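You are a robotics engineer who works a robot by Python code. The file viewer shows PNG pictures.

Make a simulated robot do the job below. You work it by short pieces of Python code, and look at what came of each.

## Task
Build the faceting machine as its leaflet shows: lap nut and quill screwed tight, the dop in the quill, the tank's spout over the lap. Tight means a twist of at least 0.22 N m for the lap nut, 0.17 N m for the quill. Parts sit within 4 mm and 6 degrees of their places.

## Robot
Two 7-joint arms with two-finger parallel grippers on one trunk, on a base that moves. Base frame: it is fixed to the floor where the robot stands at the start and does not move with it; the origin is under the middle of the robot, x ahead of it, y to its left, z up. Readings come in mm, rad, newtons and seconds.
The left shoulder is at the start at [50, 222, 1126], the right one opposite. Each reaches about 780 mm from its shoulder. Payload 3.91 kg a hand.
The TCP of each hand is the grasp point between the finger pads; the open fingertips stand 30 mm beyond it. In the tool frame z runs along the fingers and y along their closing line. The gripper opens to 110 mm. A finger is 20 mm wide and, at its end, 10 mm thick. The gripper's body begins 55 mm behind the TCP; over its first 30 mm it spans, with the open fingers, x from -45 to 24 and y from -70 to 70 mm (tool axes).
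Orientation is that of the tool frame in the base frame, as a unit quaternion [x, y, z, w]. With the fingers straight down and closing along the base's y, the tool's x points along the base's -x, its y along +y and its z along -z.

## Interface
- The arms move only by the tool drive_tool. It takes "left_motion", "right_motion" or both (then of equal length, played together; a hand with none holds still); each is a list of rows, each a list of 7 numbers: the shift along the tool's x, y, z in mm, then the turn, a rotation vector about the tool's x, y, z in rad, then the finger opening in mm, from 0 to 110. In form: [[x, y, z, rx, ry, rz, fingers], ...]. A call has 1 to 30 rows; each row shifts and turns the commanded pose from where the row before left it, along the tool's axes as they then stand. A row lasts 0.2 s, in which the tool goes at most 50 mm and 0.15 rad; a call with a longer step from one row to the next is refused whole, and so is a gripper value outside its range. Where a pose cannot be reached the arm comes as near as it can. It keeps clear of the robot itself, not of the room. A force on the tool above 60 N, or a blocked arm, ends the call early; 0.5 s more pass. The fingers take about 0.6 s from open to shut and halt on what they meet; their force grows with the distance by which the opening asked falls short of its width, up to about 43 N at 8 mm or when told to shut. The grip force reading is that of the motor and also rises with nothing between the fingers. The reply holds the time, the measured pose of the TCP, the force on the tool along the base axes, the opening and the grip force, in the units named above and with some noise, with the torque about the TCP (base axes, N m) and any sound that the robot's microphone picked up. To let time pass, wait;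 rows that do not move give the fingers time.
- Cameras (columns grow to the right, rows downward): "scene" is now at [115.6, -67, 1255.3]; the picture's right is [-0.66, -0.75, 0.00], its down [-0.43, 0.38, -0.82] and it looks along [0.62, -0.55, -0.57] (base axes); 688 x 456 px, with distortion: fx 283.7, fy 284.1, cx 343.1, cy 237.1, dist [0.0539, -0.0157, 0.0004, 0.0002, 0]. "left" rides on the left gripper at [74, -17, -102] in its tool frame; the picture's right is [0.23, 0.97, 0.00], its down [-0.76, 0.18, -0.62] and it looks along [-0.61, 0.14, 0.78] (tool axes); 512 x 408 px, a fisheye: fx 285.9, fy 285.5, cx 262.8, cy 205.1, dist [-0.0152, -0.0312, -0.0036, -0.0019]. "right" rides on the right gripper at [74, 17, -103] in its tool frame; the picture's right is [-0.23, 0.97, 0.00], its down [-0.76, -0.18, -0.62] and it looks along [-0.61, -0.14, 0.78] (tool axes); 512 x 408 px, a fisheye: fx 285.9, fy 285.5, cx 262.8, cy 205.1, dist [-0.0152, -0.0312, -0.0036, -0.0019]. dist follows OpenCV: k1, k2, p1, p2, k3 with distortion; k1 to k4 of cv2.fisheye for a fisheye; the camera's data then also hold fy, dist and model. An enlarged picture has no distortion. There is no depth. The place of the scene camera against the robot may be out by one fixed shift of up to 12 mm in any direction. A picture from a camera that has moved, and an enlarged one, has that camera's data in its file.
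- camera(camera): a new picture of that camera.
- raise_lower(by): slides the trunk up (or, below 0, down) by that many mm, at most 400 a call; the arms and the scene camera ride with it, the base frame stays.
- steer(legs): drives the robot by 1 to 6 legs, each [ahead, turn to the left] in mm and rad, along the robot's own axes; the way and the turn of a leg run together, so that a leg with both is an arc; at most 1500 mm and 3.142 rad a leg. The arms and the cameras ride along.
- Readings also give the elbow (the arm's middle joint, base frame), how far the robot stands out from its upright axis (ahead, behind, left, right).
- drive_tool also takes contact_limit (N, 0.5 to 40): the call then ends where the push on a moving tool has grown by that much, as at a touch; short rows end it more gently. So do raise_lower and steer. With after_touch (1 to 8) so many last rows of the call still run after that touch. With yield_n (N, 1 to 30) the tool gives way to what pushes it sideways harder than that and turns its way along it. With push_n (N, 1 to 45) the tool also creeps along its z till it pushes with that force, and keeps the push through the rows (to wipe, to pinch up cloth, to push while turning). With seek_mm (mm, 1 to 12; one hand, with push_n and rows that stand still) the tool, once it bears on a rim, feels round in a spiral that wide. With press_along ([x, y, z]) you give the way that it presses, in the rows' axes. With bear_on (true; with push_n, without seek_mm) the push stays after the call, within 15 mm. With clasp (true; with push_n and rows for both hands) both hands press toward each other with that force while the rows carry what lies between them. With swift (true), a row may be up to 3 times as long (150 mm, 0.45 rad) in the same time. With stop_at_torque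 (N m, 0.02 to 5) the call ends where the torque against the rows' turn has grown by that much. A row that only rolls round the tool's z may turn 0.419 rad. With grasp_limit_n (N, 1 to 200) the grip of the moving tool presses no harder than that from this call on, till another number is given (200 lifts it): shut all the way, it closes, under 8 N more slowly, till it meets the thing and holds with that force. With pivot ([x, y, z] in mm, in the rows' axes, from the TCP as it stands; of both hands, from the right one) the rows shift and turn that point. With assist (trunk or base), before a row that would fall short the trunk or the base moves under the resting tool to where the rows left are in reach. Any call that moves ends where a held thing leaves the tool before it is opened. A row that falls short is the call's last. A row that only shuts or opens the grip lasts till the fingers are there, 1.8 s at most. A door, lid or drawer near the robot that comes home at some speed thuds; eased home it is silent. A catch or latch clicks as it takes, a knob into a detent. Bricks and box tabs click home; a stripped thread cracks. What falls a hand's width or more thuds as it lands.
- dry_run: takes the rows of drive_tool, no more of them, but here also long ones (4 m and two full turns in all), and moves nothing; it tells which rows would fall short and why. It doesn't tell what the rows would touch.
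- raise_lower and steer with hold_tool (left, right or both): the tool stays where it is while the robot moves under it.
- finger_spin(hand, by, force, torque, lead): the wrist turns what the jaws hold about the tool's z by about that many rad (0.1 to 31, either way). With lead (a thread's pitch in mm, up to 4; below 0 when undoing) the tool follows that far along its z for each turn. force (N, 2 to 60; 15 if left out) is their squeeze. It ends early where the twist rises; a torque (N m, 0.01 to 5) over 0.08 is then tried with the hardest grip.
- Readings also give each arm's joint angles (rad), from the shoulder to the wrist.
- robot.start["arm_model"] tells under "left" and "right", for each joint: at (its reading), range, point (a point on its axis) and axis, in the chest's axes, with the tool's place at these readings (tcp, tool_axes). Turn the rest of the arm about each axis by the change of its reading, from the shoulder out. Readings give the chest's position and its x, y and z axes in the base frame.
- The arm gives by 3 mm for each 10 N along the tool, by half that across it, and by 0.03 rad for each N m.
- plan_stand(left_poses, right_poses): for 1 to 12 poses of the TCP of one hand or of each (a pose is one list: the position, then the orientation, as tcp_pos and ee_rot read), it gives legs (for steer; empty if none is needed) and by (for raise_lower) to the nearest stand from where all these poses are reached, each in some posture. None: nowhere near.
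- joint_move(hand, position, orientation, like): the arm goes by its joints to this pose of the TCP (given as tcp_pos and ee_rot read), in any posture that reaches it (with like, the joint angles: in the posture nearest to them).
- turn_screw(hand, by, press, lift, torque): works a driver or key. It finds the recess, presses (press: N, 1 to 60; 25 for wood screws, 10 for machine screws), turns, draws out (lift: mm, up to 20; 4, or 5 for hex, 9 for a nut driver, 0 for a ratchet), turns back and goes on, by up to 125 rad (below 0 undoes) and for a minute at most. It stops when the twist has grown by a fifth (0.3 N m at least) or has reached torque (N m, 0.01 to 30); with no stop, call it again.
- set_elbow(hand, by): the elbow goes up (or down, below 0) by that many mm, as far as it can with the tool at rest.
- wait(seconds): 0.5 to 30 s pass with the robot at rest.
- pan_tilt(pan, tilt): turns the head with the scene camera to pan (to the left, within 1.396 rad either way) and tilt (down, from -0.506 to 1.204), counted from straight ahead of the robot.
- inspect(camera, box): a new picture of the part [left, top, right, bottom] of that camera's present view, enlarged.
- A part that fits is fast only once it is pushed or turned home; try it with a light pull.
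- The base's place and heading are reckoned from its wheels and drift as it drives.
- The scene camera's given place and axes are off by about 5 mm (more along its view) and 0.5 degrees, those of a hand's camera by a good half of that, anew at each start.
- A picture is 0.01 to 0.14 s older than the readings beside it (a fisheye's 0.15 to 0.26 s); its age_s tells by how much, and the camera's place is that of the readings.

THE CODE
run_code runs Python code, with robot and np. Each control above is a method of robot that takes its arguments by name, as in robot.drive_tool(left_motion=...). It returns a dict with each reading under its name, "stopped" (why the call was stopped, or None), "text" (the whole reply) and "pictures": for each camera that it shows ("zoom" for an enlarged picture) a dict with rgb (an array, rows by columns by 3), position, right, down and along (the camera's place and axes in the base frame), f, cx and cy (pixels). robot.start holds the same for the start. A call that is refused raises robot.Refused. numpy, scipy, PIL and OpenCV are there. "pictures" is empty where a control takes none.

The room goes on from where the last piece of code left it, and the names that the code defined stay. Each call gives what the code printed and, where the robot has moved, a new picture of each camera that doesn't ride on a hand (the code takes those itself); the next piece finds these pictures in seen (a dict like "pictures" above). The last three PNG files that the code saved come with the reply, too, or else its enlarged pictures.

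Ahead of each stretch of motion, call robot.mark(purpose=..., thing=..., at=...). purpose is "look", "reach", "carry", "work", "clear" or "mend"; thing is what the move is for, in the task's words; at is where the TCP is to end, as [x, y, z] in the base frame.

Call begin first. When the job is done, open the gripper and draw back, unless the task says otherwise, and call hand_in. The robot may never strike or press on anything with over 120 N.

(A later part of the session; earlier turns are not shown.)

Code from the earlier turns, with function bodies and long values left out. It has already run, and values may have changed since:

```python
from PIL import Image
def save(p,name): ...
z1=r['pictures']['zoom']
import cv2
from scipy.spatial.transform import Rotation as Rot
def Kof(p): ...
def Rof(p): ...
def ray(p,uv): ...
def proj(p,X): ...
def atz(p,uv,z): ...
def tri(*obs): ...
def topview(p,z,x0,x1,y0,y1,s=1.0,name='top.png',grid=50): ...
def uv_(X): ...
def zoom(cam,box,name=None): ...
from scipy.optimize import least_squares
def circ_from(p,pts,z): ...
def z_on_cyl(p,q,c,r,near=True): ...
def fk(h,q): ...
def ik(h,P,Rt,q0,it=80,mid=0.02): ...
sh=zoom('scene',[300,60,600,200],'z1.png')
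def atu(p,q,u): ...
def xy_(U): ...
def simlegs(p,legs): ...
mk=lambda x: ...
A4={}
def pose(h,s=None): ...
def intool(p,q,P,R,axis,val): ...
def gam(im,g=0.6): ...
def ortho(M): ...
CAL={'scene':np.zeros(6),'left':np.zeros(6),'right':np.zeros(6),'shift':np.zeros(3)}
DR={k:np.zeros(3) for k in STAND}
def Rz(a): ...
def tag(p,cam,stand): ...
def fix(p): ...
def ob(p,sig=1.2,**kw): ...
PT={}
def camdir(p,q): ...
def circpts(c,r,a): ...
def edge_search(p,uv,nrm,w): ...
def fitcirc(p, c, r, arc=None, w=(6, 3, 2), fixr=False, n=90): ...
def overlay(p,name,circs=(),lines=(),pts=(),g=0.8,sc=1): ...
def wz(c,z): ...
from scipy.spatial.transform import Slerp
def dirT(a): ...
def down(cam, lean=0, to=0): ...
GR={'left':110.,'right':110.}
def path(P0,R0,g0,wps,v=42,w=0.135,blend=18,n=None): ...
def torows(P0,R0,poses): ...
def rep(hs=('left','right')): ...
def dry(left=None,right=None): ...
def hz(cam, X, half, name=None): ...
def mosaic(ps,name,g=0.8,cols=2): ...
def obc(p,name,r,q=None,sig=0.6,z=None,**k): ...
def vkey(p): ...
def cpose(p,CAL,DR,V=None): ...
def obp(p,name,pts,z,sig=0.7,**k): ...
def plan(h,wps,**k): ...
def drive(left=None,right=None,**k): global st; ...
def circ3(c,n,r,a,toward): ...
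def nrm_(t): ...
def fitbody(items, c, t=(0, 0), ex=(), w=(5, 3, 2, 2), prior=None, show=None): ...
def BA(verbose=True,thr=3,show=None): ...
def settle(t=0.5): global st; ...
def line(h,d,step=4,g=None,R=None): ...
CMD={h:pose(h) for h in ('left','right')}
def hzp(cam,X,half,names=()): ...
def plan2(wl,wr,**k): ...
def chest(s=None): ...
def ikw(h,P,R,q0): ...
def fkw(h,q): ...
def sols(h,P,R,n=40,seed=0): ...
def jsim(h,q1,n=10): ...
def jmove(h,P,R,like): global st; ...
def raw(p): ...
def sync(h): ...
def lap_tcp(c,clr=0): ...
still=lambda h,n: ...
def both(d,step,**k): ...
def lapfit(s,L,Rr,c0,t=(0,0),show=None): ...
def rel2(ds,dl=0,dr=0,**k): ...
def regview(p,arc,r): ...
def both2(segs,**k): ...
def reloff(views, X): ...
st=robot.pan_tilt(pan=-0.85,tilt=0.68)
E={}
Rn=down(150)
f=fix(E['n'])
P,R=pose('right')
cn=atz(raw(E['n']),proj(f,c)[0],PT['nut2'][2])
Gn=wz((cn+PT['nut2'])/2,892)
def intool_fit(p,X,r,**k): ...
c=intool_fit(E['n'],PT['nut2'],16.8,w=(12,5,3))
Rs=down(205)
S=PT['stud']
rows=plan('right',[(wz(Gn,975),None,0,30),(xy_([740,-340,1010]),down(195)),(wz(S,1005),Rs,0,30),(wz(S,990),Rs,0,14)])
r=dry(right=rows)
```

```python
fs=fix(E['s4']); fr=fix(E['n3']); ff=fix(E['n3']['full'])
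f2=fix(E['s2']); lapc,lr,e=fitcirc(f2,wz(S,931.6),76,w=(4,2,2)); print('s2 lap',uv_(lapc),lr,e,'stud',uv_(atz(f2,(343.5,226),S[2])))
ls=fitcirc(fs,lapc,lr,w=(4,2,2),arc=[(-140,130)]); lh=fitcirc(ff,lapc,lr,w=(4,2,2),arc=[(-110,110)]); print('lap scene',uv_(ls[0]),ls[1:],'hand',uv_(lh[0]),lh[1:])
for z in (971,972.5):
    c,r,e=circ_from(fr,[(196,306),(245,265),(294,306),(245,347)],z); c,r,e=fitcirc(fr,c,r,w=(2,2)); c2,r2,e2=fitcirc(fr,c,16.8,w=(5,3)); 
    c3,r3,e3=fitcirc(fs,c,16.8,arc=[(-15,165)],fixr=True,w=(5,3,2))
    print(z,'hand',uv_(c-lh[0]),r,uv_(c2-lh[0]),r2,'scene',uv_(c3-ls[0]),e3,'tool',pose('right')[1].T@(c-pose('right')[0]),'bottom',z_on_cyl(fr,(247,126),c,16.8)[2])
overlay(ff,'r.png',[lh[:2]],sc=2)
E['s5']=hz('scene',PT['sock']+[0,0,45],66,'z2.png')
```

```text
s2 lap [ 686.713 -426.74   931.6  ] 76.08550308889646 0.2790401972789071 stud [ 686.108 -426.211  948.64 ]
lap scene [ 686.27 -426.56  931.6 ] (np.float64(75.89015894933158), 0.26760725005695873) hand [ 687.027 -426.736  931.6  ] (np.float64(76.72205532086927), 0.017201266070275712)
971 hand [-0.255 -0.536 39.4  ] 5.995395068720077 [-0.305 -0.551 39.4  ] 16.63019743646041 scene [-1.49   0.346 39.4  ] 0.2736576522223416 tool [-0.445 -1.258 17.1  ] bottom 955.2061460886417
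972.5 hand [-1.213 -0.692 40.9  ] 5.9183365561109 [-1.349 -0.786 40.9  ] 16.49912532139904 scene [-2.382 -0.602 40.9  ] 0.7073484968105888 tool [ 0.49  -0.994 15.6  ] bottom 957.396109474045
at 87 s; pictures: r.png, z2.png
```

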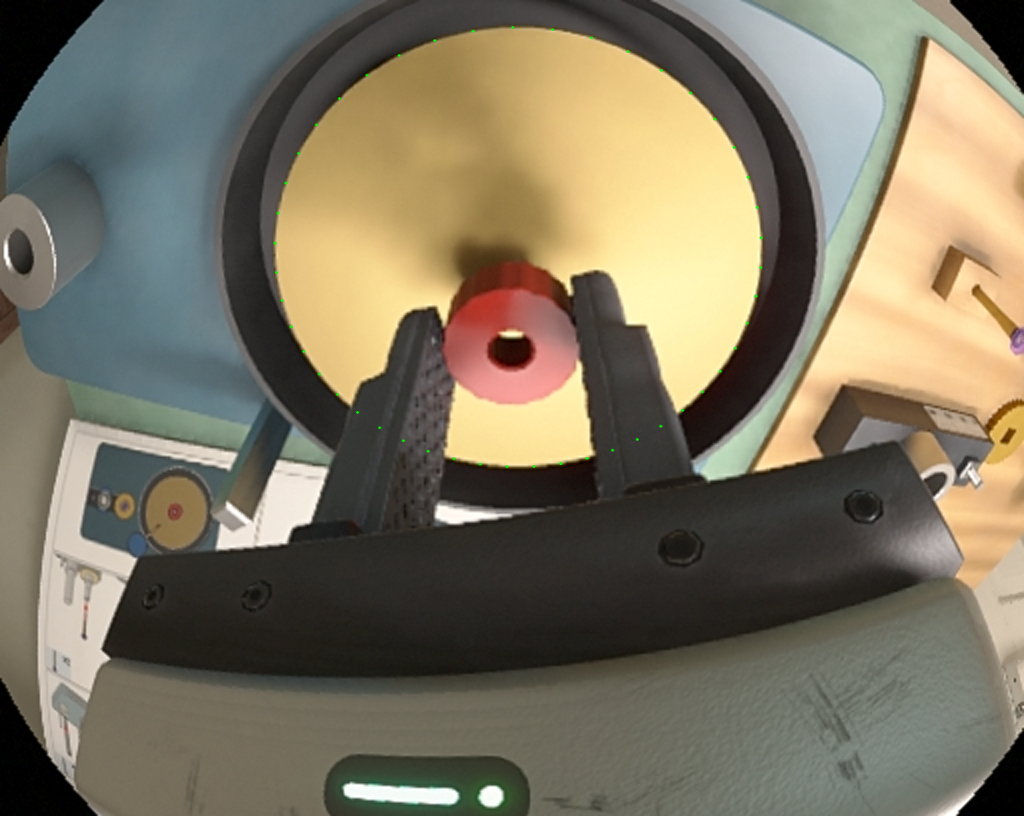

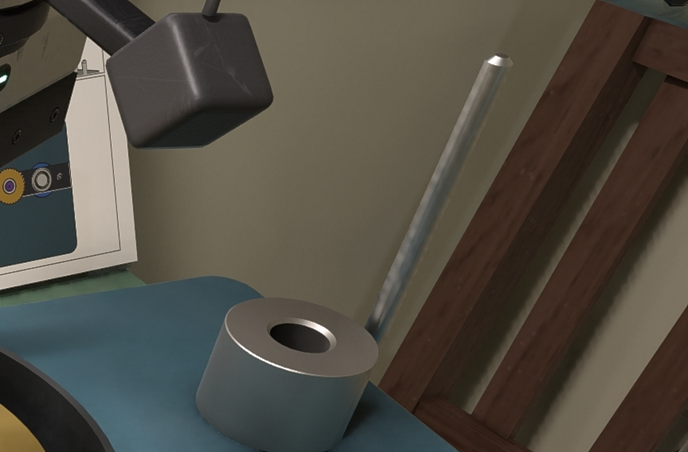

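```python
ob(E['s5'],rod=(501,56),sock=(301.5,335))
robot.mark(purpose='carry',thing='lap nut',at=list(wz(S,979)))
drive(right=line('right',xy_([0,0.4,-2]),3)+line('right',[0,0,-11],1.6),contact_limit=4); settle(); rep(['right'])
E['s6']=hz('scene',wz(S,955),57,'z2.png'); E['n4']=hz('right',wz(S,963),62,'z1.png')
```

```text
err [-0.165 -0.567 -1.   ] [ 0.  0. -0.]
right P [ 456.6 -666.2  976. ] uv [ 686.021 -426.24   976.   ] z [ 0.  0. -1.] cam -155.0 F [0.5, 0.4, 0.0] M [0.02, 0.0, -0.01] gap 33.0 26.2 q [1.731, 1.803, -1.559, 2.171, -1.506, 1.73, -2.677]
t 89.3 chest [136.7, -268.2, 1125.9] | stops so far: 1
right P [ 456.5 -666.3  976. ] uv [ 685.97  -426.372  976.   ] z [ 0.  0. -1.] cam -155.0 F [0.1, -0.4, -0.1] M [-0.01, -0.02, -0.01] gap 33.0 25.7 q [1.731, 1.803, -1.559, 2.171, -1.506, 1.73, -2.677]
t 89.8 chest [136.7, -268.2, 1125.9] | stops so far: 1
at 90 s; pictures: scene, z2.png, z1.png
```

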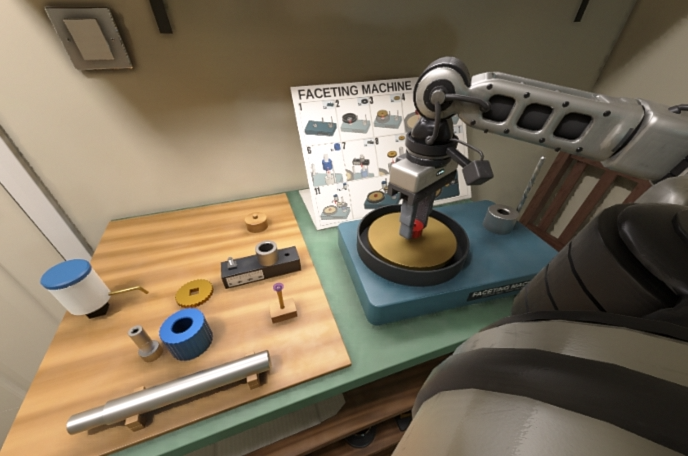

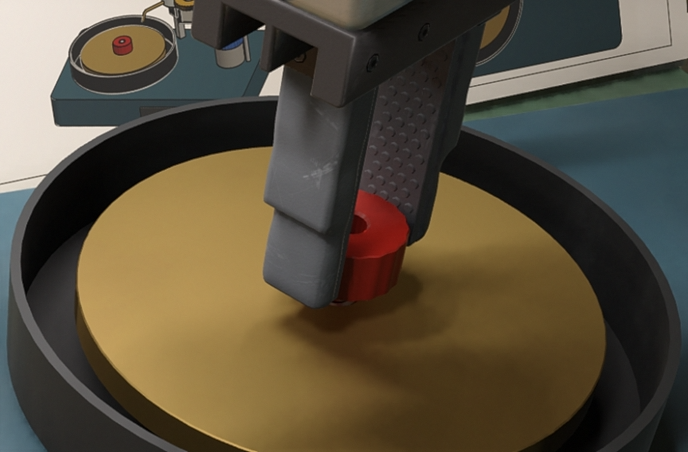

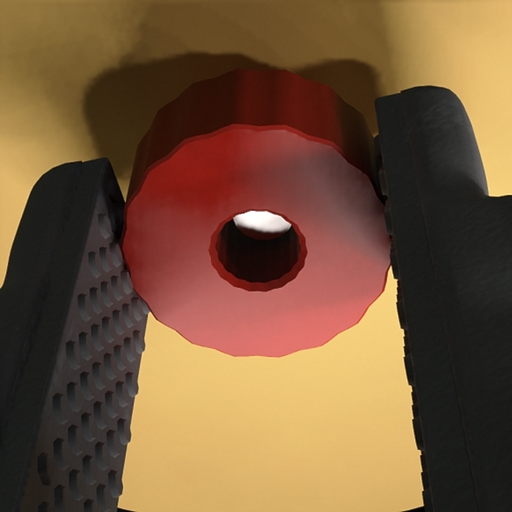

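```python
drive(right=line('right',[0,0,-12],1.5),contact_limit=4); settle(); rep(['right'])
E['s6']=hz('scene',wz(S,955),57,'z2.png'); E['n4']=hz('right',wz(S,955),62,'z1.png')
```

```text
right P [ 455.2 -665.2  972.4] uv [ 684.337 -425.888  972.4  ] z [-0.001  0.002 -1.   ] cam -155.0 F [0.0, 0.9, 0.1] M [0.05, 0.02, -0.02] gap 33.0 26.0 q [1.724, 1.803, -1.562, 2.173, -1.508, 1.721, -2.677]
t 91.3 chest [136.7, -268.2, 1125.8] | stops so far: 1 | stopped in row 5 (right hand): the force on the tool changed by as much as was asked; the commanded pose now lies on the row's line, as far along as the tool got
right P [ 455.2 -665.2  972.4] uv [ 684.337 -425.888  972.4  ] z [-0.001  0.002 -1.   ] cam -155.0 F [0.0, -0.6, -0.1] M [0.02, 0.0, 0.01] gap 33.0 25.6 q [1.724, 1.803, -1.562, 2.173, -1.508, 1.721, -2.676]
t 91.9 chest [136.7, -268.2, 1125.8] | stops so far: 1
at 92 s; pictures: scene, z2.png, z1.png
```

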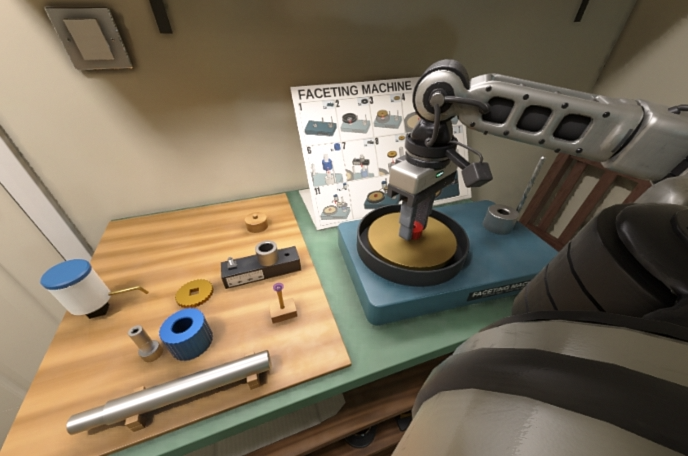

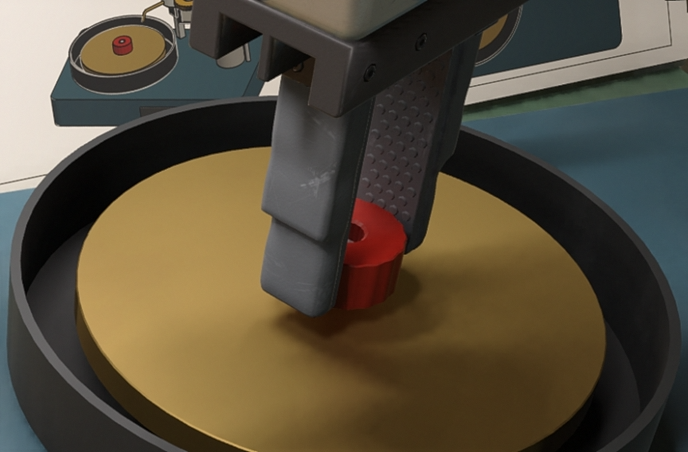

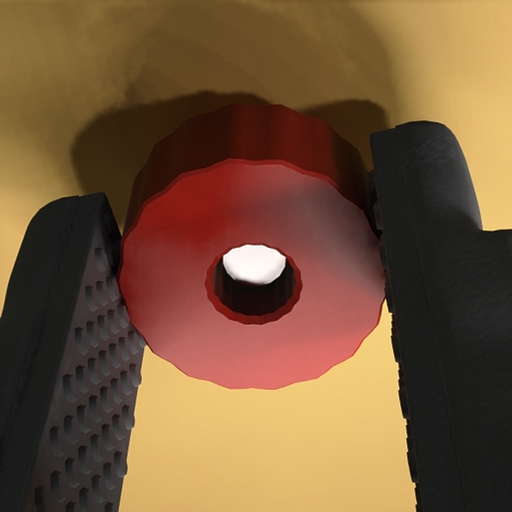

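```python
robot.mark(purpose='work',thing='lap nut',at=list(wz(S,964)))
rows=[[0,0,0,0,0,a,0] for a in [0.15,0.3]+[0.41]*11+[0.3,0.15]]
drive(right=rows,push_n=4,stop_at_torque=0.3); settle(); rep(['right'])
E['s6']=hz('scene',wz(S,955),57,'z2.png'); E['n5']=hz('right',wz(S,955),62,'z1.png')
```

```text
right P [ 456.7 -666.4  972.1] uv [ 686.193 -426.383  972.1  ] z [ 0.002 -0.004 -1.   ] cam -105.1 F [1.4, -1.3, 3.0] M [0.07, 0.05, 0.01] gap 33.0 26.0 q [1.333, 1.819, -1.239, 2.175, -1.471, 1.621, 2.728]
t 95.6 chest [136.8, -268.2, 1125.8] | stops so far: 1
right P [ 456.7 -666.4  972.1] uv [ 686.193 -426.383  972.1  ] z [ 0.002 -0.004 -1.   ] cam -105.1 F [0.9, -1.3, 2.7] M [0.07, 0.08, 0.02] gap 33.0 25.4 q [1.333, 1.819, -1.239, 2.175, -1.471, 1.621, 2.728]
t 96.1 chest [136.8, -268.2, 1125.9] | stops so far: 1
at 96 s; pictures: scene, z2.png, z1.png
```

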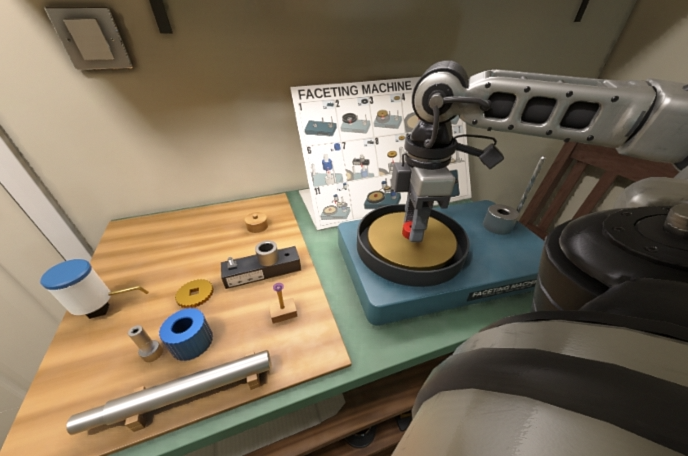

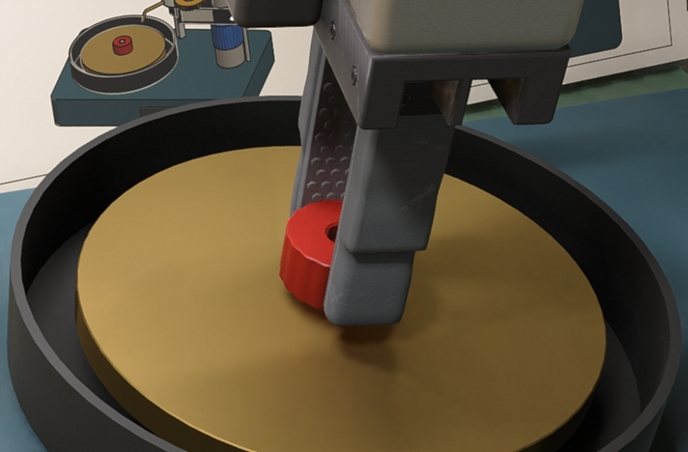

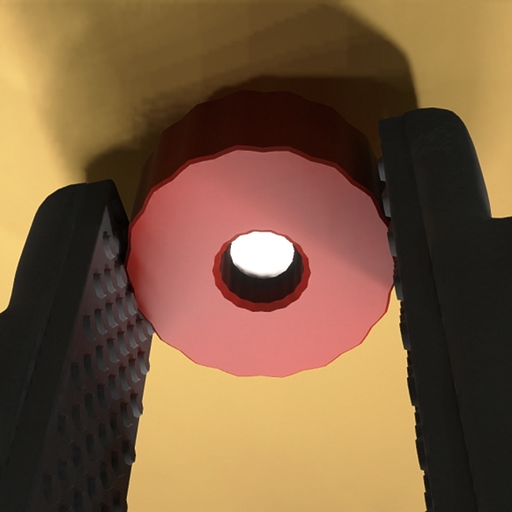

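```python
robot.mark(purpose='work',thing='lap nut',at=list(wz(S,964)))
st=robot.finger_spin(hand='right',by=31,force=20,torque=0.32,lead=1.5); rep(['right']); settle(); sync('right'); GR['right']=st['right_finger_gap']
E['s6']=hz('scene',wz(S,945),57,'z2.png'); E['n6']=hz('right',wz(S,948),62,'z1.png')
```

```text
right P [ 456.7 -665.9  966.7] uv [ 685.992 -425.925  966.7  ] z [-0.006 -0.013 -1.   ] cam 75.3 F [0.0, -0.1, -0.1] M [0.0, 0.0, 0.03] gap 50.6 0.0 q [0.576, 1.983, -0.695, 2.173, -1.332, 1.328, -0.461]
t 153.9 chest [136.7, -268.2, 1125.9] | stops so far: 1 | fingers rolled: 19.844 | strokes: 10 | stopped: the twist at the wrist rose to the torque asked for
at 154 s; pictures: scene, z2.png, z1.png
```

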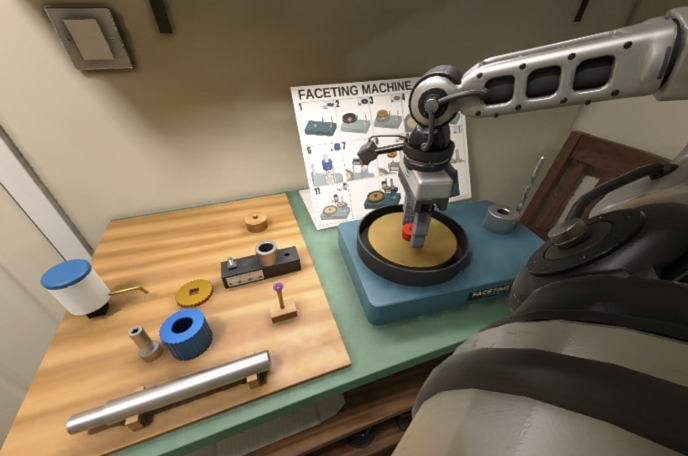

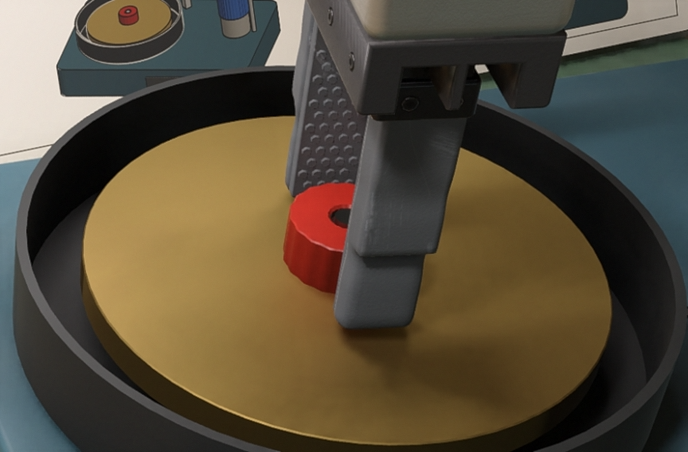

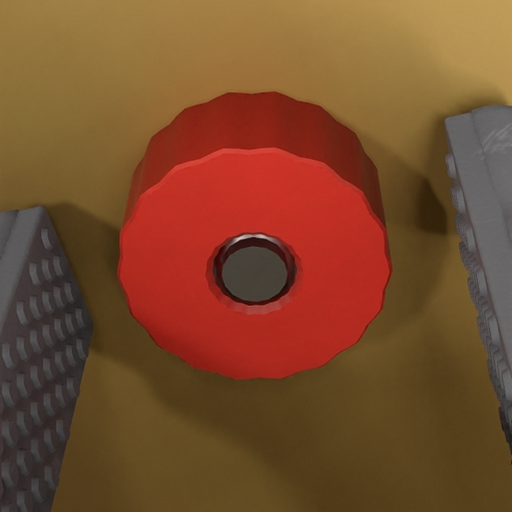

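```python
ob(E['n6'],stud=(254,274))
mc=xy_([565,-60,885])
E['m1']=hz('scene',mc,110,'z1.png')
robot.mark(purpose='clear',thing='lap nut',at=list(wz(S,1067)))
st=robot.raise_lower(by=100); settle(); rep(); sync('left'); sync('right')
E['m2']=hz('scene',mc,100,'z2.png'); E['s7']=hz('scene',(PT['bush']+PT['gear']+PT['gem']+PT['blue'])/4,85,'z3.png')
```

```text
left P [ 415.4   59.6 1190.7] uv [ 356.331  221.67  1190.7  ] z [-0.004  0.    -1.   ] cam -34.3 F [0.1, 0.5, 0.5] M [-0.04, 0.01, 0.0] gap 19.7 0.0 q [2.082, 1.279, -1.55, 2.147, -1.148, 1.909, -0.185]
right P [ 456.3 -665.3 1066. ] uv [ 685.385 -425.537 1066.   ] z [-0.006 -0.013 -1.   ] cam 75.3 F [0.4, -0.1, 0.4] M [0.0, -0.01, -0.04] gap 50.6 0.1 q [0.578, 1.981, -0.695, 2.173, -1.332, 1.33, -0.461]
t 156.8 chest [137.2, -267.5, 1225.1] | stops so far: 1
at 157 s; pictures: scene, z1.png, z2.png, z3.png
```

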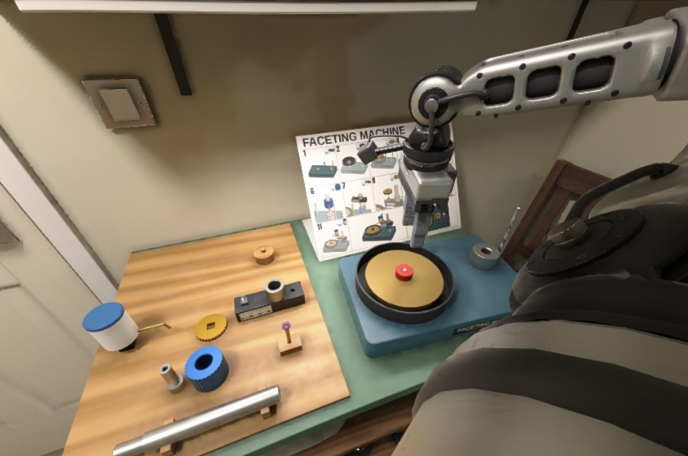

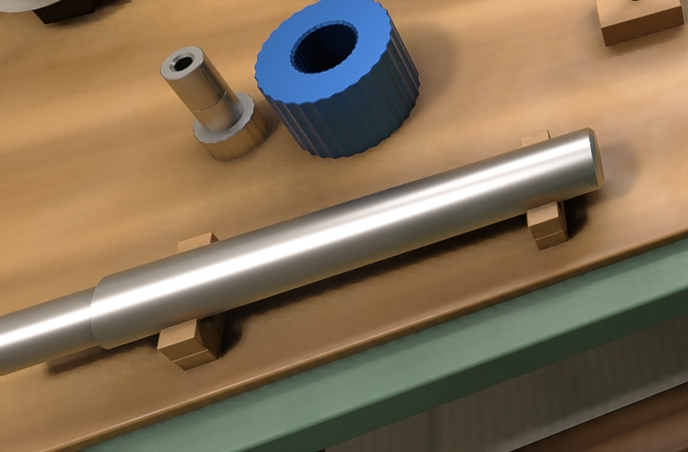

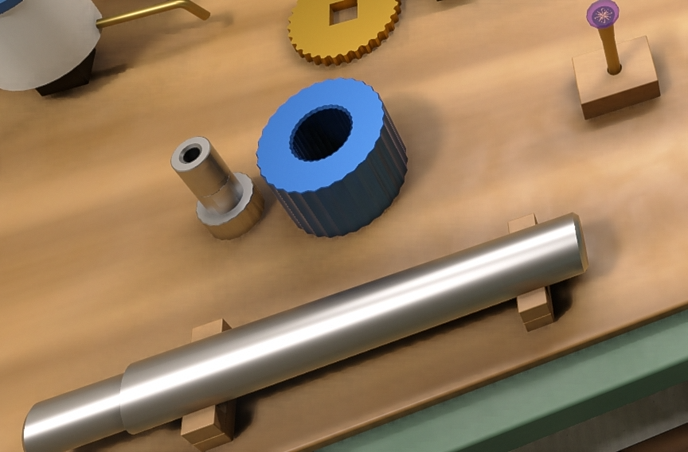

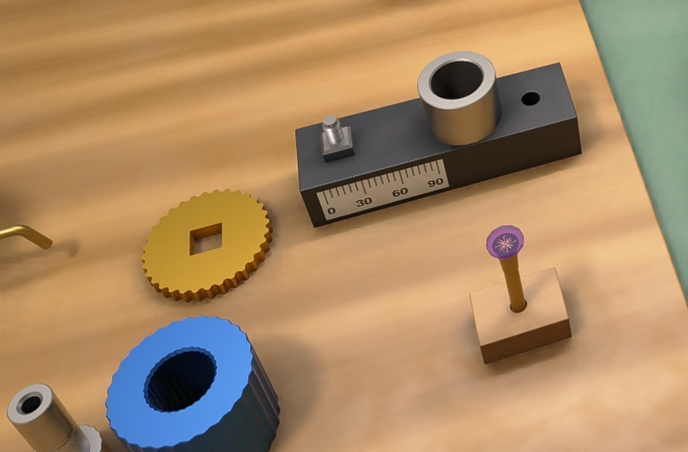

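```python
s7=tag(seen['scene'],'scene',6)
X,e=tri((fix(s7),(476,10)),(fix(sh),(290,226))); print('light bar end',uv_(X),e)
ob(E['m1'],quill=(182,63),blue=(323.5,46)); ob(E['m2'],quill=(190.5,154),blue=(321,133))
ob(E['s7'],hstud=(330,121),bush=(456.5,79),hhole=(530,98),hFL=(301,192),hBL=(296,129),hBR=(559,64),hFR=(578,118),gear=(206,239),blue=(180,380),quill=(30,403))
BA(False,show=['sock','rod','blue','quill','stud'])
def sil(p,A,a,r,t,sg):
    Q=A+np.outer(t,a); w=p['position']-A; w=w-a*(w@a); d=np.linalg.norm(w); w/=d; n=np.cross(a,w)
    return Q+r*(w*r/d+sg*n*np.sqrt(1-(r/d)**2))
def raydist(p,q,A,a):
    o,d=ray(p,q); n=np.cross(d,a); return abs((A-o)@n)/np.linalg.norm(n)
def along(p,q,A,a):
    o,d=ray(p,q); return np.linalg.lstsq(np.c_[a,-d],o-A,rcond=None)[0][0]
def fitcyl(items,A,a,rs,w=(6,3,2),prior=None,show=None):
    # items: (picture, t0, t1, radius index, sides)
    a=a/np.linalg.norm(a); e1=np.cross(a,[0.3,0.5,0.8]); e1/=np.linalg.norm(e1); e2=np.cross(a,e1); x=np.r_[0,0,0,0,rs].astype(float)
    def un(x): b=a+x[2]*e1+x[3]*e2; return A+x[0]*e1+x[1]*e2,b/np.linalg.norm(b)
    def pts(x,it,sg,dt=0): return proj(it[0],sil(it[0],*un(x),x[4+it[3]],np.linspace(it[1],it[2],30)+dt,sg))
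    L=[(it,sg) for it in items for sg in (it[4] if len(it)>4 else (1,-1))]
    for ww in w:
        M=[]
        for it,sg in L:
            uv=pts(x,it,sg); tn=pts(x,it,sg,0.1)-uv; tn/=np.linalg.norm(tn,axis=1)[:,None]; nr=np.c_[tn[:,1],-tn[:,0]]; Ee,ok=edge_search(it[0],uv,nr,ww); M.append((Ee,nr,ok))
        f=lambda x:np.concatenate([((pts(x,*l)-Ee)*nr).sum(1)[ok] for l,(Ee,nr,ok) in zip(L,M)]+([np.atleast_1d(prior(*un(x),x[4:]))] if prior else []))
        s=least_squares(f,x,loss='cauchy',f_scale=0.7,x_scale='jac'); x=s.x
    A_,a_=un(x); print('cyl',uv_(A_),uv_(a_),x[4:],'med',np.median(np.abs(s.fun)))
    if show:
        ims={}
        for it,sg in L:
            im=ims.setdefault(id(it[0]),gam(it[0]['rgb'],0.8))
            for q in pts(x,it,sg)[::2]: cv2.circle(im,tuple(int(v*16) for v in q),12,(0,255,0),-1,cv2.LINE_AA,4)
        Image.fromarray(np.hstack([np.pad(im,((0,512-im.shape[0]),(0,0),(0,0))) for im in ims.values()])).save(show)
    return A_,a_,x[4:]
m1,m2,m0,m4=fix(E['m1']),fix(E['m2']),fix(z1),fix(A4['Lparts'])
cl=[(m1,(105,276)),(m1,(586,128)),(m1,(108,348)),(m1,(597,190)),(m2,(132,365)),(m2,(572,212)),(m2,(134,433)),(m2,(583,273)),(m0,(226,331)),(m0,(487,279)),(m4,(130,116)),(m4,(132,151)),(m4,(418,65))]
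s=least_squares(lambda x:[raydist(p,q,xy_([x[0],-60,x[1]]),dirT(x[2]))-x[3] for p,q in cl],[565,885,91,11.5]); print(s.x,s.fun)
mA,ma,mr=fitcyl([(m1,-90,70,0),(m2,-90,70,0),(m0,-90,70,0),(m4,-90,70,0),(m2,85,105,1),(m1,85,105,1)],xy_([s.x[0],-60,s.x[1]]),dirT(s.x[2]),[s.x[3],9.5],w=(3,2),show='z1.png')
print([round(along(p,q,mA,ma),1) for p,q in cl],along(m2,(36,403),mA,ma),along(m0,(172,347),mA,ma),along(m4,(470,59),mA,ma))
```

```text
light bar end [ 892.572 -612.412 1333.824] [1.2, 1.2]
rms 0.5136216206286327
blue [ 566.064 -306.759  902.629] [641.644 -53.13  902.629] [0.9 0.7 0.7]
quill [ 585.964 -260.415  915.069] [641.219  -2.697 915.069] [0.9 0.7 0.6]
rod [ 365.935 -876.326 1044.78 ] [ 687.544 -655.087 1044.78 ] [1.1 1.8 1.1]
sock [ 380.532 -845.299  941.965] [ 688.427 -620.809  941.965] [1.  1.2 1. ]
stud [ 455.864 -665.755  948.651] [ 685.168 -426.129  948.651] [0.7 0.6 0.5]
[566.767 876.434  91.281  12.204] [-0.119  0.318  0.368  0.456 -1.068  0.409  0.558  0.385  0.684 -0.158 -0.326 -0.033 -1.473]
cyl [566.308 -60.01  877.013] [-0.028  1.     0.004] [12.487 10.033] med 0.23647017088196223
[np.float64(82.1), np.float64(-96.4), np.float64(82.0), np.float64(-95.9), np.float64(81.3), np.float64(-97.0), np.float64(81.3), np.float64(-96.6), np.float64(79.8), np.float64(-98.4), np.float64(-92.7), np.float64(-90.3), np.float64(88.7)] 115.30699766153585 113.73678709334051 119.48873058324854
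at 157 s; pictures: none, as the robot has not moved
```

```python
ma=dirT(91.5); Gm=mA-12*ma; Rm=down(91.5,40,91.5); Tm=Gm-20*Rm[:,2]
w1=[(xy_([610,-250,1030]),None,44),(Tm+[0,0,85],Rm,44),(Tm+[0,0,40],Rm,44,25)]
w1=[(Tm+[0,0,100]-20*ma,Rm,44),(Tm+[0,0,40],Rm,44,25)]
rows=plan('right',w1); dry(right=rows)
def drypath(h,ps):
    return dry(**{h:torows(*CMD[h],[(np.array(p,float),R,GR[h]) for p,R in ps])})
def simik(h,ps,q=None,n=8):
    q=np.array(st[h+'_joint angles']) if q is None else q; P0,R0=CMD[h]
    for P,R in ps:
        sl=Slerp([0,1],Rot.from_matrix([R0,R]))
        for t in np.linspace(0,1,n+1)[1:]: q,e=ikw(h,P0+(P-P0)*t,sl(t).as_matrix(),q)
        pts=fkw(h,q)[2]; print(q,round(e,3),'elbow',uv_(pts[3]).round(),'wrist',uv_(pts[5]).round()); P0,R0=P,R
    return q
for to in (-90,-60,-30,0):
    Rq=down(to+180,50,to); Tq=PT['sock']+[0,0,94]-20*Rq[:,2]
    ps=[(Tm+[0,0,100]-20*ma,Rm),(Tm,Rm),(Tm+[0,0,130],Rm),(Tq+[0,0,60],Rq),(Tq,Rq)]
    print(to,Rq@Rm.T@ma); drypath('right',ps); simik('right',ps)
```

```text
DRY 13 every row is in reach
-90 [ 0.  0. -1.]
DRY 5 every row is in reach
[ 0.507  0.944 -0.813  2.434 -2.164  1.154  0.123] 0.0 elbow [ 593. -506. 1069.] wrist [ 571. -227. 1138.]
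[ 0.352  0.834 -0.951  2.202 -2.39   0.951  0.008] 0.002 elbow [ 566. -496. 1030.] wrist [ 570. -207. 1038.]
[ 0.62   0.838 -0.799  2.426 -2.121  1.287  0.18 ] 0.0 elbow [ 610. -473. 1062.] wrist [ 570. -207. 1168.]
[ 0.546  2.074 -0.85   2.135 -1.952  1.764 -0.789] 0.0 elbow [ 474. -617. 1343.] wrist [ 689. -460. 1231.]
[ 0.482  1.969 -0.958  2.116 -2.056  1.692 -0.665] 0.0 elbow [ 498. -618. 1319.] wrist [ 688. -460. 1171.]
-60 [ 0.  0. -1.]
DRY 5 right hand would fall short: row 4 (row 4: joint 4 at its end (1 is at the shoulder); short by 369.0 mm and 1.1 rad; another posture of the arm reaches the last pose; with assist the robot looks for a place from which the rows are in reach)
[ 0.507  0.944 -0.813  2.434 -2.164  1.154  0.123] 0.0 elbow [ 593. -506. 1069.] wrist [ 571. -227. 1138.]
[ 0.352  0.834 -0.951  2.202 -2.39   0.951  0.008] 0.002 elbow [ 566. -496. 1030.] wrist [ 570. -207. 1038.]
[ 0.62   0.838 -0.799  2.426 -2.121  1.287  0.18 ] 0.0 elbow [ 610. -473. 1062.] wrist [ 570. -207. 1168.]
[ 0.573  2.394 -1.074  2.387 -2.211  1.21  -0.997] 0.001 elbow [ 406. -595. 1404.] wrist [ 608. -481. 1231.]
[ 0.525  2.225 -1.209  2.366 -2.423  1.244 -0.819] 0.001 elbow [ 446. -610. 1372.] wrist [ 608. -481. 1171.]
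-30 [-0.  0. -1.]
DRY 5 right hand would fall short: row 4, 5 (row 4: joint 4 at its end (1 is at the shoulder); short by 452.0 mm and 1.501 rad; another posture of the arm reaches the last pose; with assist the robot looks for a place from which the rows are in reach)
[ 0.507  0.944 -0.813  2.434 -2.164  1.154  0.123] 0.0 elbow [ 593. -506. 1069.] wrist [ 571. -227. 1138.]
[ 0.352  0.834 -0.951  2.202 -2.39   0.951  0.008] 0.002 elbow [ 566. -496. 1030.] wrist [ 570. -207. 1038.]
[ 0.62   0.838 -0.799  2.426 -2.121  1.287  0.18 ] 0.0 elbow [ 610. -473. 1062.] wrist [ 570. -207. 1168.]
[ 1.703  2.536 -1.571  2.417 -2.308  1.2   -2.116] 0.011 elbow [ 281. -634. 1194.] wrist [ 552. -539. 1232.]
[ 1.354  2.491 -1.757  2.398 -2.629  0.89  -1.688] 0.001 elbow [ 296. -637. 1270.] wrist [ 549. -540. 1171.]
0 [ 0.  0. -1.]
DRY 5 right hand would fall short: row 4, 5 (row 4: joint 4 at its end (1 is at the shoulder); short by 475.0 mm and 1.798 rad; another posture of the arm reaches the last pose; with assist the robot looks for a place from which the rows are in reach)
[ 0.507  0.944 -0.813  2.434 -2.164  1.154  0.123] 0.0 elbow [ 593. -506. 1069.] wrist [ 571. -227. 1138.]
[ 0.352  0.834 -0.951  2.202 -2.39   0.951  0.008] 0.002 elbow [ 566. -496. 1030.] wrist [ 570. -207. 1038.]
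[ 0.62   0.838 -0.799  2.426 -2.121  1.287  0.18 ] 0.0 elbow [ 610. -473. 1062.] wrist [ 570. -207. 1168.]
[ 1.998  2.536 -1.51   2.184 -1.832  1.249 -2.972] 0.148 elbow [ 297. -624. 1130.] wrist [ 558. -609. 1252.]
[-0.508  2.462 -1.511  2.192 -1.198 -1.185 -2.642] 0.0 elbow [ 583. -478. 1416.] wrist [ 528. -621. 1171.]
at 157 s; pictures: scene
```

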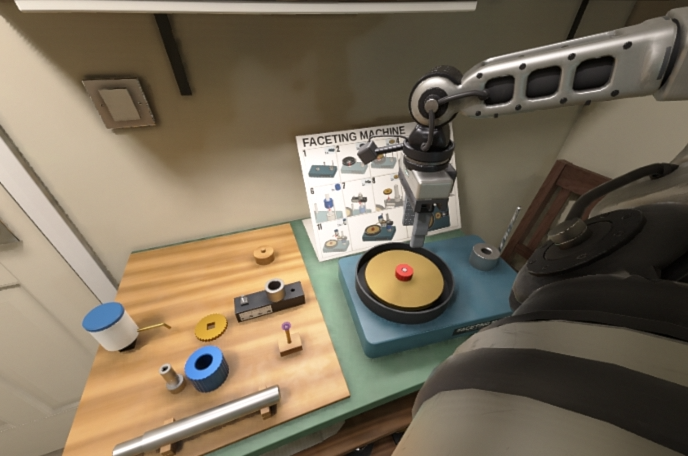

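```python
robot.mark(purpose='reach',thing='mast',at=list(Tm))
drive(right=plan('right',w1),grasp_limit_n=200); settle(); print('elbow',uv_(st['right_elbow']))
E['mh']=hz('right',Gm,70,'z1.png'); save(E['mh']['full'],'r.png')
```

```text
err [1.475 0.262 0.966] [0.    0.001 0.005]
right P [ 486.4 -305.5  933.3] uv [568.203 -84.025 933.3  ] z [-0.021  0.642 -0.766] cam 91.7 F [-0.8, 0.3, -0.2] M [0.01, 0.02, 0.0] gap 44.8 0.0 q [0.429, 0.85, -0.92, 2.283, -2.321, 1.047, 0.054]
t 159.7 chest [137.2, -268.5, 1227.1] | stops so far: 1
elbow [ 580.787 -489.519 1043.3  ]
at 160 s; pictures: scene, z1.png, r.png
```

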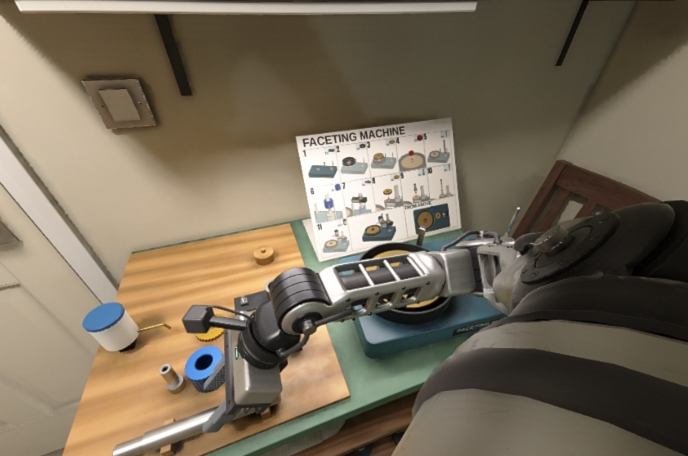

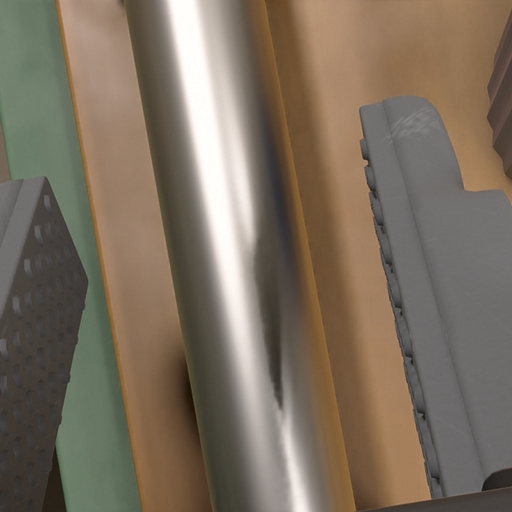

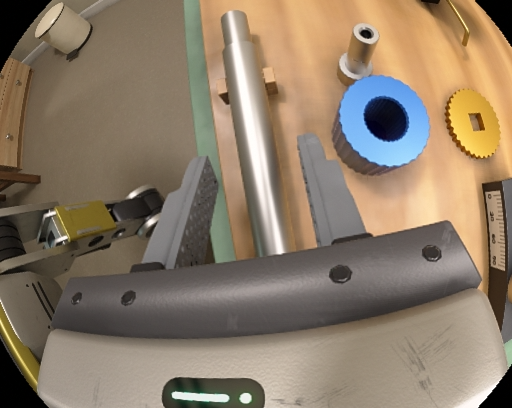

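```python
E['mt']=hz('right',mA+90*ma,45); E['bq']=hz('right',PT['blue'],60); E['qq']=hz('right',PT['quill']-[0,0,20],40)
fh=raw(E['mh'])
A_,a_,r_=fitcyl([(fh,-40,20,0),(raw(E['mt']),65,80,0),(raw(E['mt']),86,110,1)],mA,ma,[12.5,10],w=(14,6,3),prior=lambda A,a,r:np.r_[(A[2]-877.2)*30,a[2]*3000],show='z1.png')
print(uv_(A_-mA),np.degrees(np.arctan2(*uv_(a_)[[1,0]])))
mosaic([E['bq'],E['qq']],'z2.png',g=1)
```

```text
code79:9: RuntimeWarning: invalid value encountered in sqrt
  return Q+r*(w*r/d+sg*n*np.sqrt(1-(r/d)**2))
cyl [564.177 -60.066 877.2  ] [-0.028  1.    -0.   ] [12.703 10.138] med 0.23669183762998938
[-2.131 -0.056  0.187] 91.57979475798129
at 160 s; pictures: z1.png, z2.png
```

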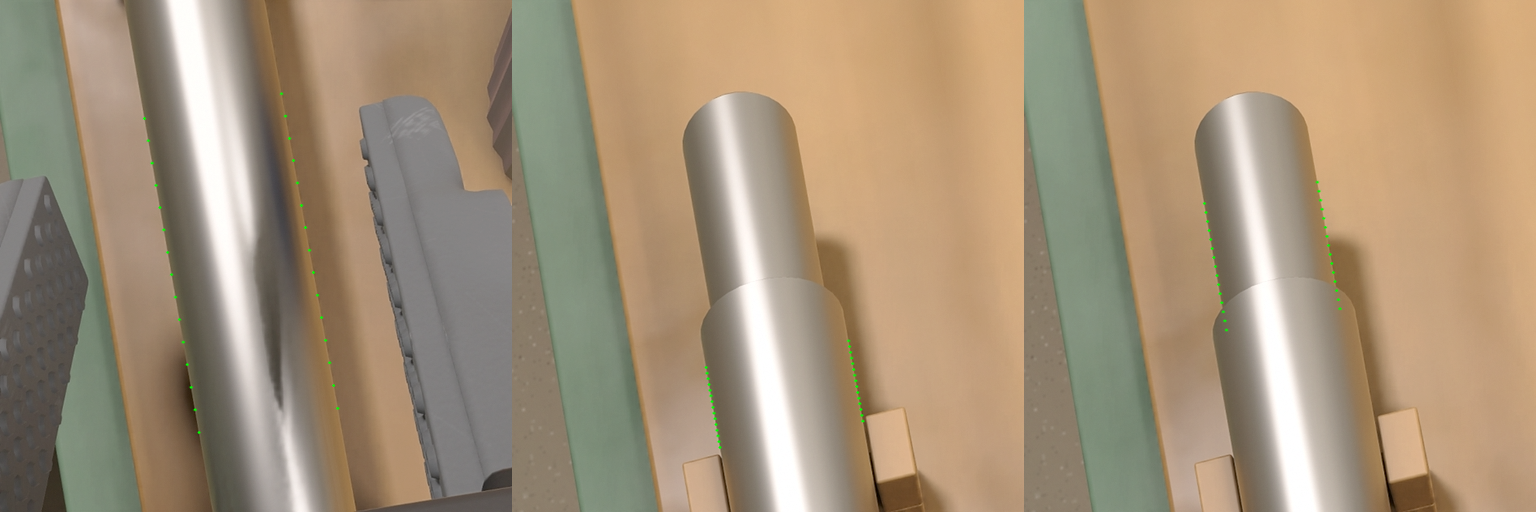

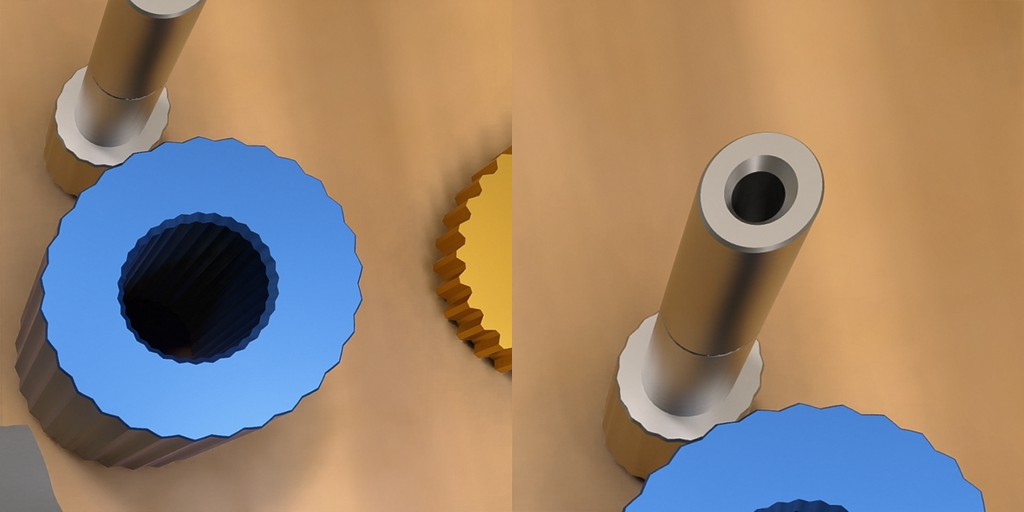

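```python
ob(E['bq'],blue=(199,288)); ob(E['qq'],quill=(249.5,190.5))
mA=wz(A_,878); Gm=mA-12*ma-0.4*dirT(0); Tm=Gm-20*Rm[:,2]
robot.mark(purpose='reach',thing='mast',at=list(Tm))
drive(right=plan('right',[(Tm+[0,0,22],Rm,40,15),(Tm,Rm,38,15)])+[[0,0,0,0,0,0,0]]); print('elbow',uv_(st['right_elbow'])); settle()
stg=st
E['mt2']=hz('right',mA+85*ma,45,'z1.png'); E['mh2']=hz('right',Gm,70); save(E['mh2']['full'],'r.png')
Rq=down(90,50,-90); Tq=PT['sock']+[0,0,94]-20*Rq[:,2]
```

```text
err [ 1.314 -0.805 -0.021] [-0.001  0.002  0.001]
right P [ 483.9 -305.6  893.3] uv [565.955 -85.122 893.3  ] z [-0.018  0.642 -0.767] cam 91.5 F [0.2, -0.2, -0.6] M [-0.01, 0.04, 0.01] gap 24.2 42.8 q [0.361, 0.831, -0.956, 2.199, -2.388, 0.953, 0.01]
t 162.1 chest [137.2, -268.5, 1227.1] | stops so far: 1
elbow [ 567.462 -492.753 1030.8  ]
at 163 s; pictures: scene, z1.png, r.png
```

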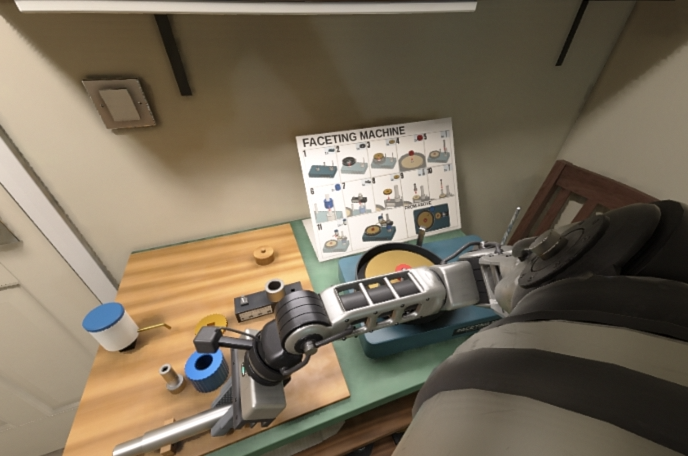

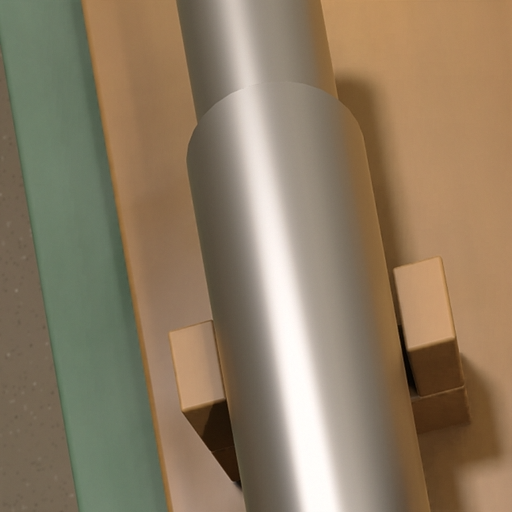

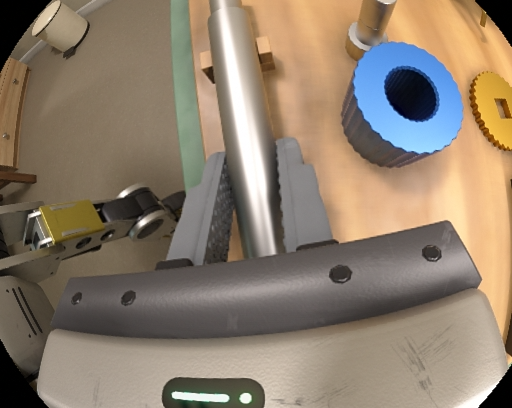

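```python
w=[(Tm+[0,0,70],Rm,0,25),(Tm+[0,0,150]+xy_([50,-40,0]),Rm,0,35),(Tq+[0,0,80]+xy_([0,30,0]),Rq,0,38),(Tq+[0,0,46],Rq,0,18)]
ps=path(*CMD['right'],0,w); tipT=Rm.T@(mA+116*ma-Tm)
print(np.array([uv_(P+R@tipT) for P,R,g in ps]).round().tolist())
rows=plan('right',w); r=dry(right=rows)
if 'every row' in r['text']:
    robot.mark(purpose='carry',thing='mast',at=list(Tq))
    drive(right=rows); settle(); rep(['right'])
    E['ms']=hz('scene',PT['sock']+[0,0,25],57,'z2.png'); E['ms2']=hz('scene',PT['sock']+[0,0,110],120,'z3.png'); E['mt3']=hz('right',PT['sock']+[0,0,50],45); E['mh3']=hz('right',PT['sock']+[0,0,125],70); save(E['mt3']['full'],'r.png')
```

```text
[[561.0, 56.0, 885.0], [561.0, 56.0, 906.0], [561.0, 56.0, 930.0], [567.0, 51.0, 955.0], [582.0, 39.0, 981.0], [598.0, 26.0, 1007.0], [611.0, 5.0, 1021.0], [618.0, -30.0, 1015.0], [625.0, -71.0, 1006.0], [631.0, -114.0, 996.0], [637.0, -159.0, 988.0], [643.0, -205.0, 982.0], [649.0, -253.0, 976.0], [655.0, -303.0, 973.0], [661.0, -353.0, 971.0], [667.0, -405.0, 971.0], [673.0, -457.0, 973.0], [680.0, -510.0, 977.0], [685.0, -561.0, 983.0], [688.0, -594.0, 981.0], [689.0, -608.0, 969.0], [689.0, -617.0, 958.0], [689.0, -621.0, 954.0]]
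DRY 23 every row is in reach
err [ 0.605 -1.728  0.079] [ 0.005 -0.    -0.006]
right P [ 387.3 -833.  1094.9] uv [ 689.675 -606.826 1094.9  ] z [-0.006 -0.763 -0.647] cam 89.8 F [1.0, 0.0, -8.5] M [0.08, -0.05, -0.03] gap 24.2 42.7 q [0.293, 2.157, -0.763, 2.129, -1.878, 1.593, -0.698]
t 167.9 chest [136.2, -269.4, 1226.3] | stops so far: 1
right P [ 387.2 -833.1 1095. ] uv [ 689.624 -606.958 1095.   ] z [-0.007 -0.764 -0.646] cam 89.8 F [-0.5, 0.4, -8.3] M [0.09, -0.05, 0.0] gap 24.2 42.8 q [0.293, 2.157, -0.763, 2.129, -1.878, 1.593, -0.698]
t 168.4 chest [136.2, -269.4, 1226.3] | stops so far: 1
at 168 s; pictures: scene, z2.png, z3.png, r.png
```

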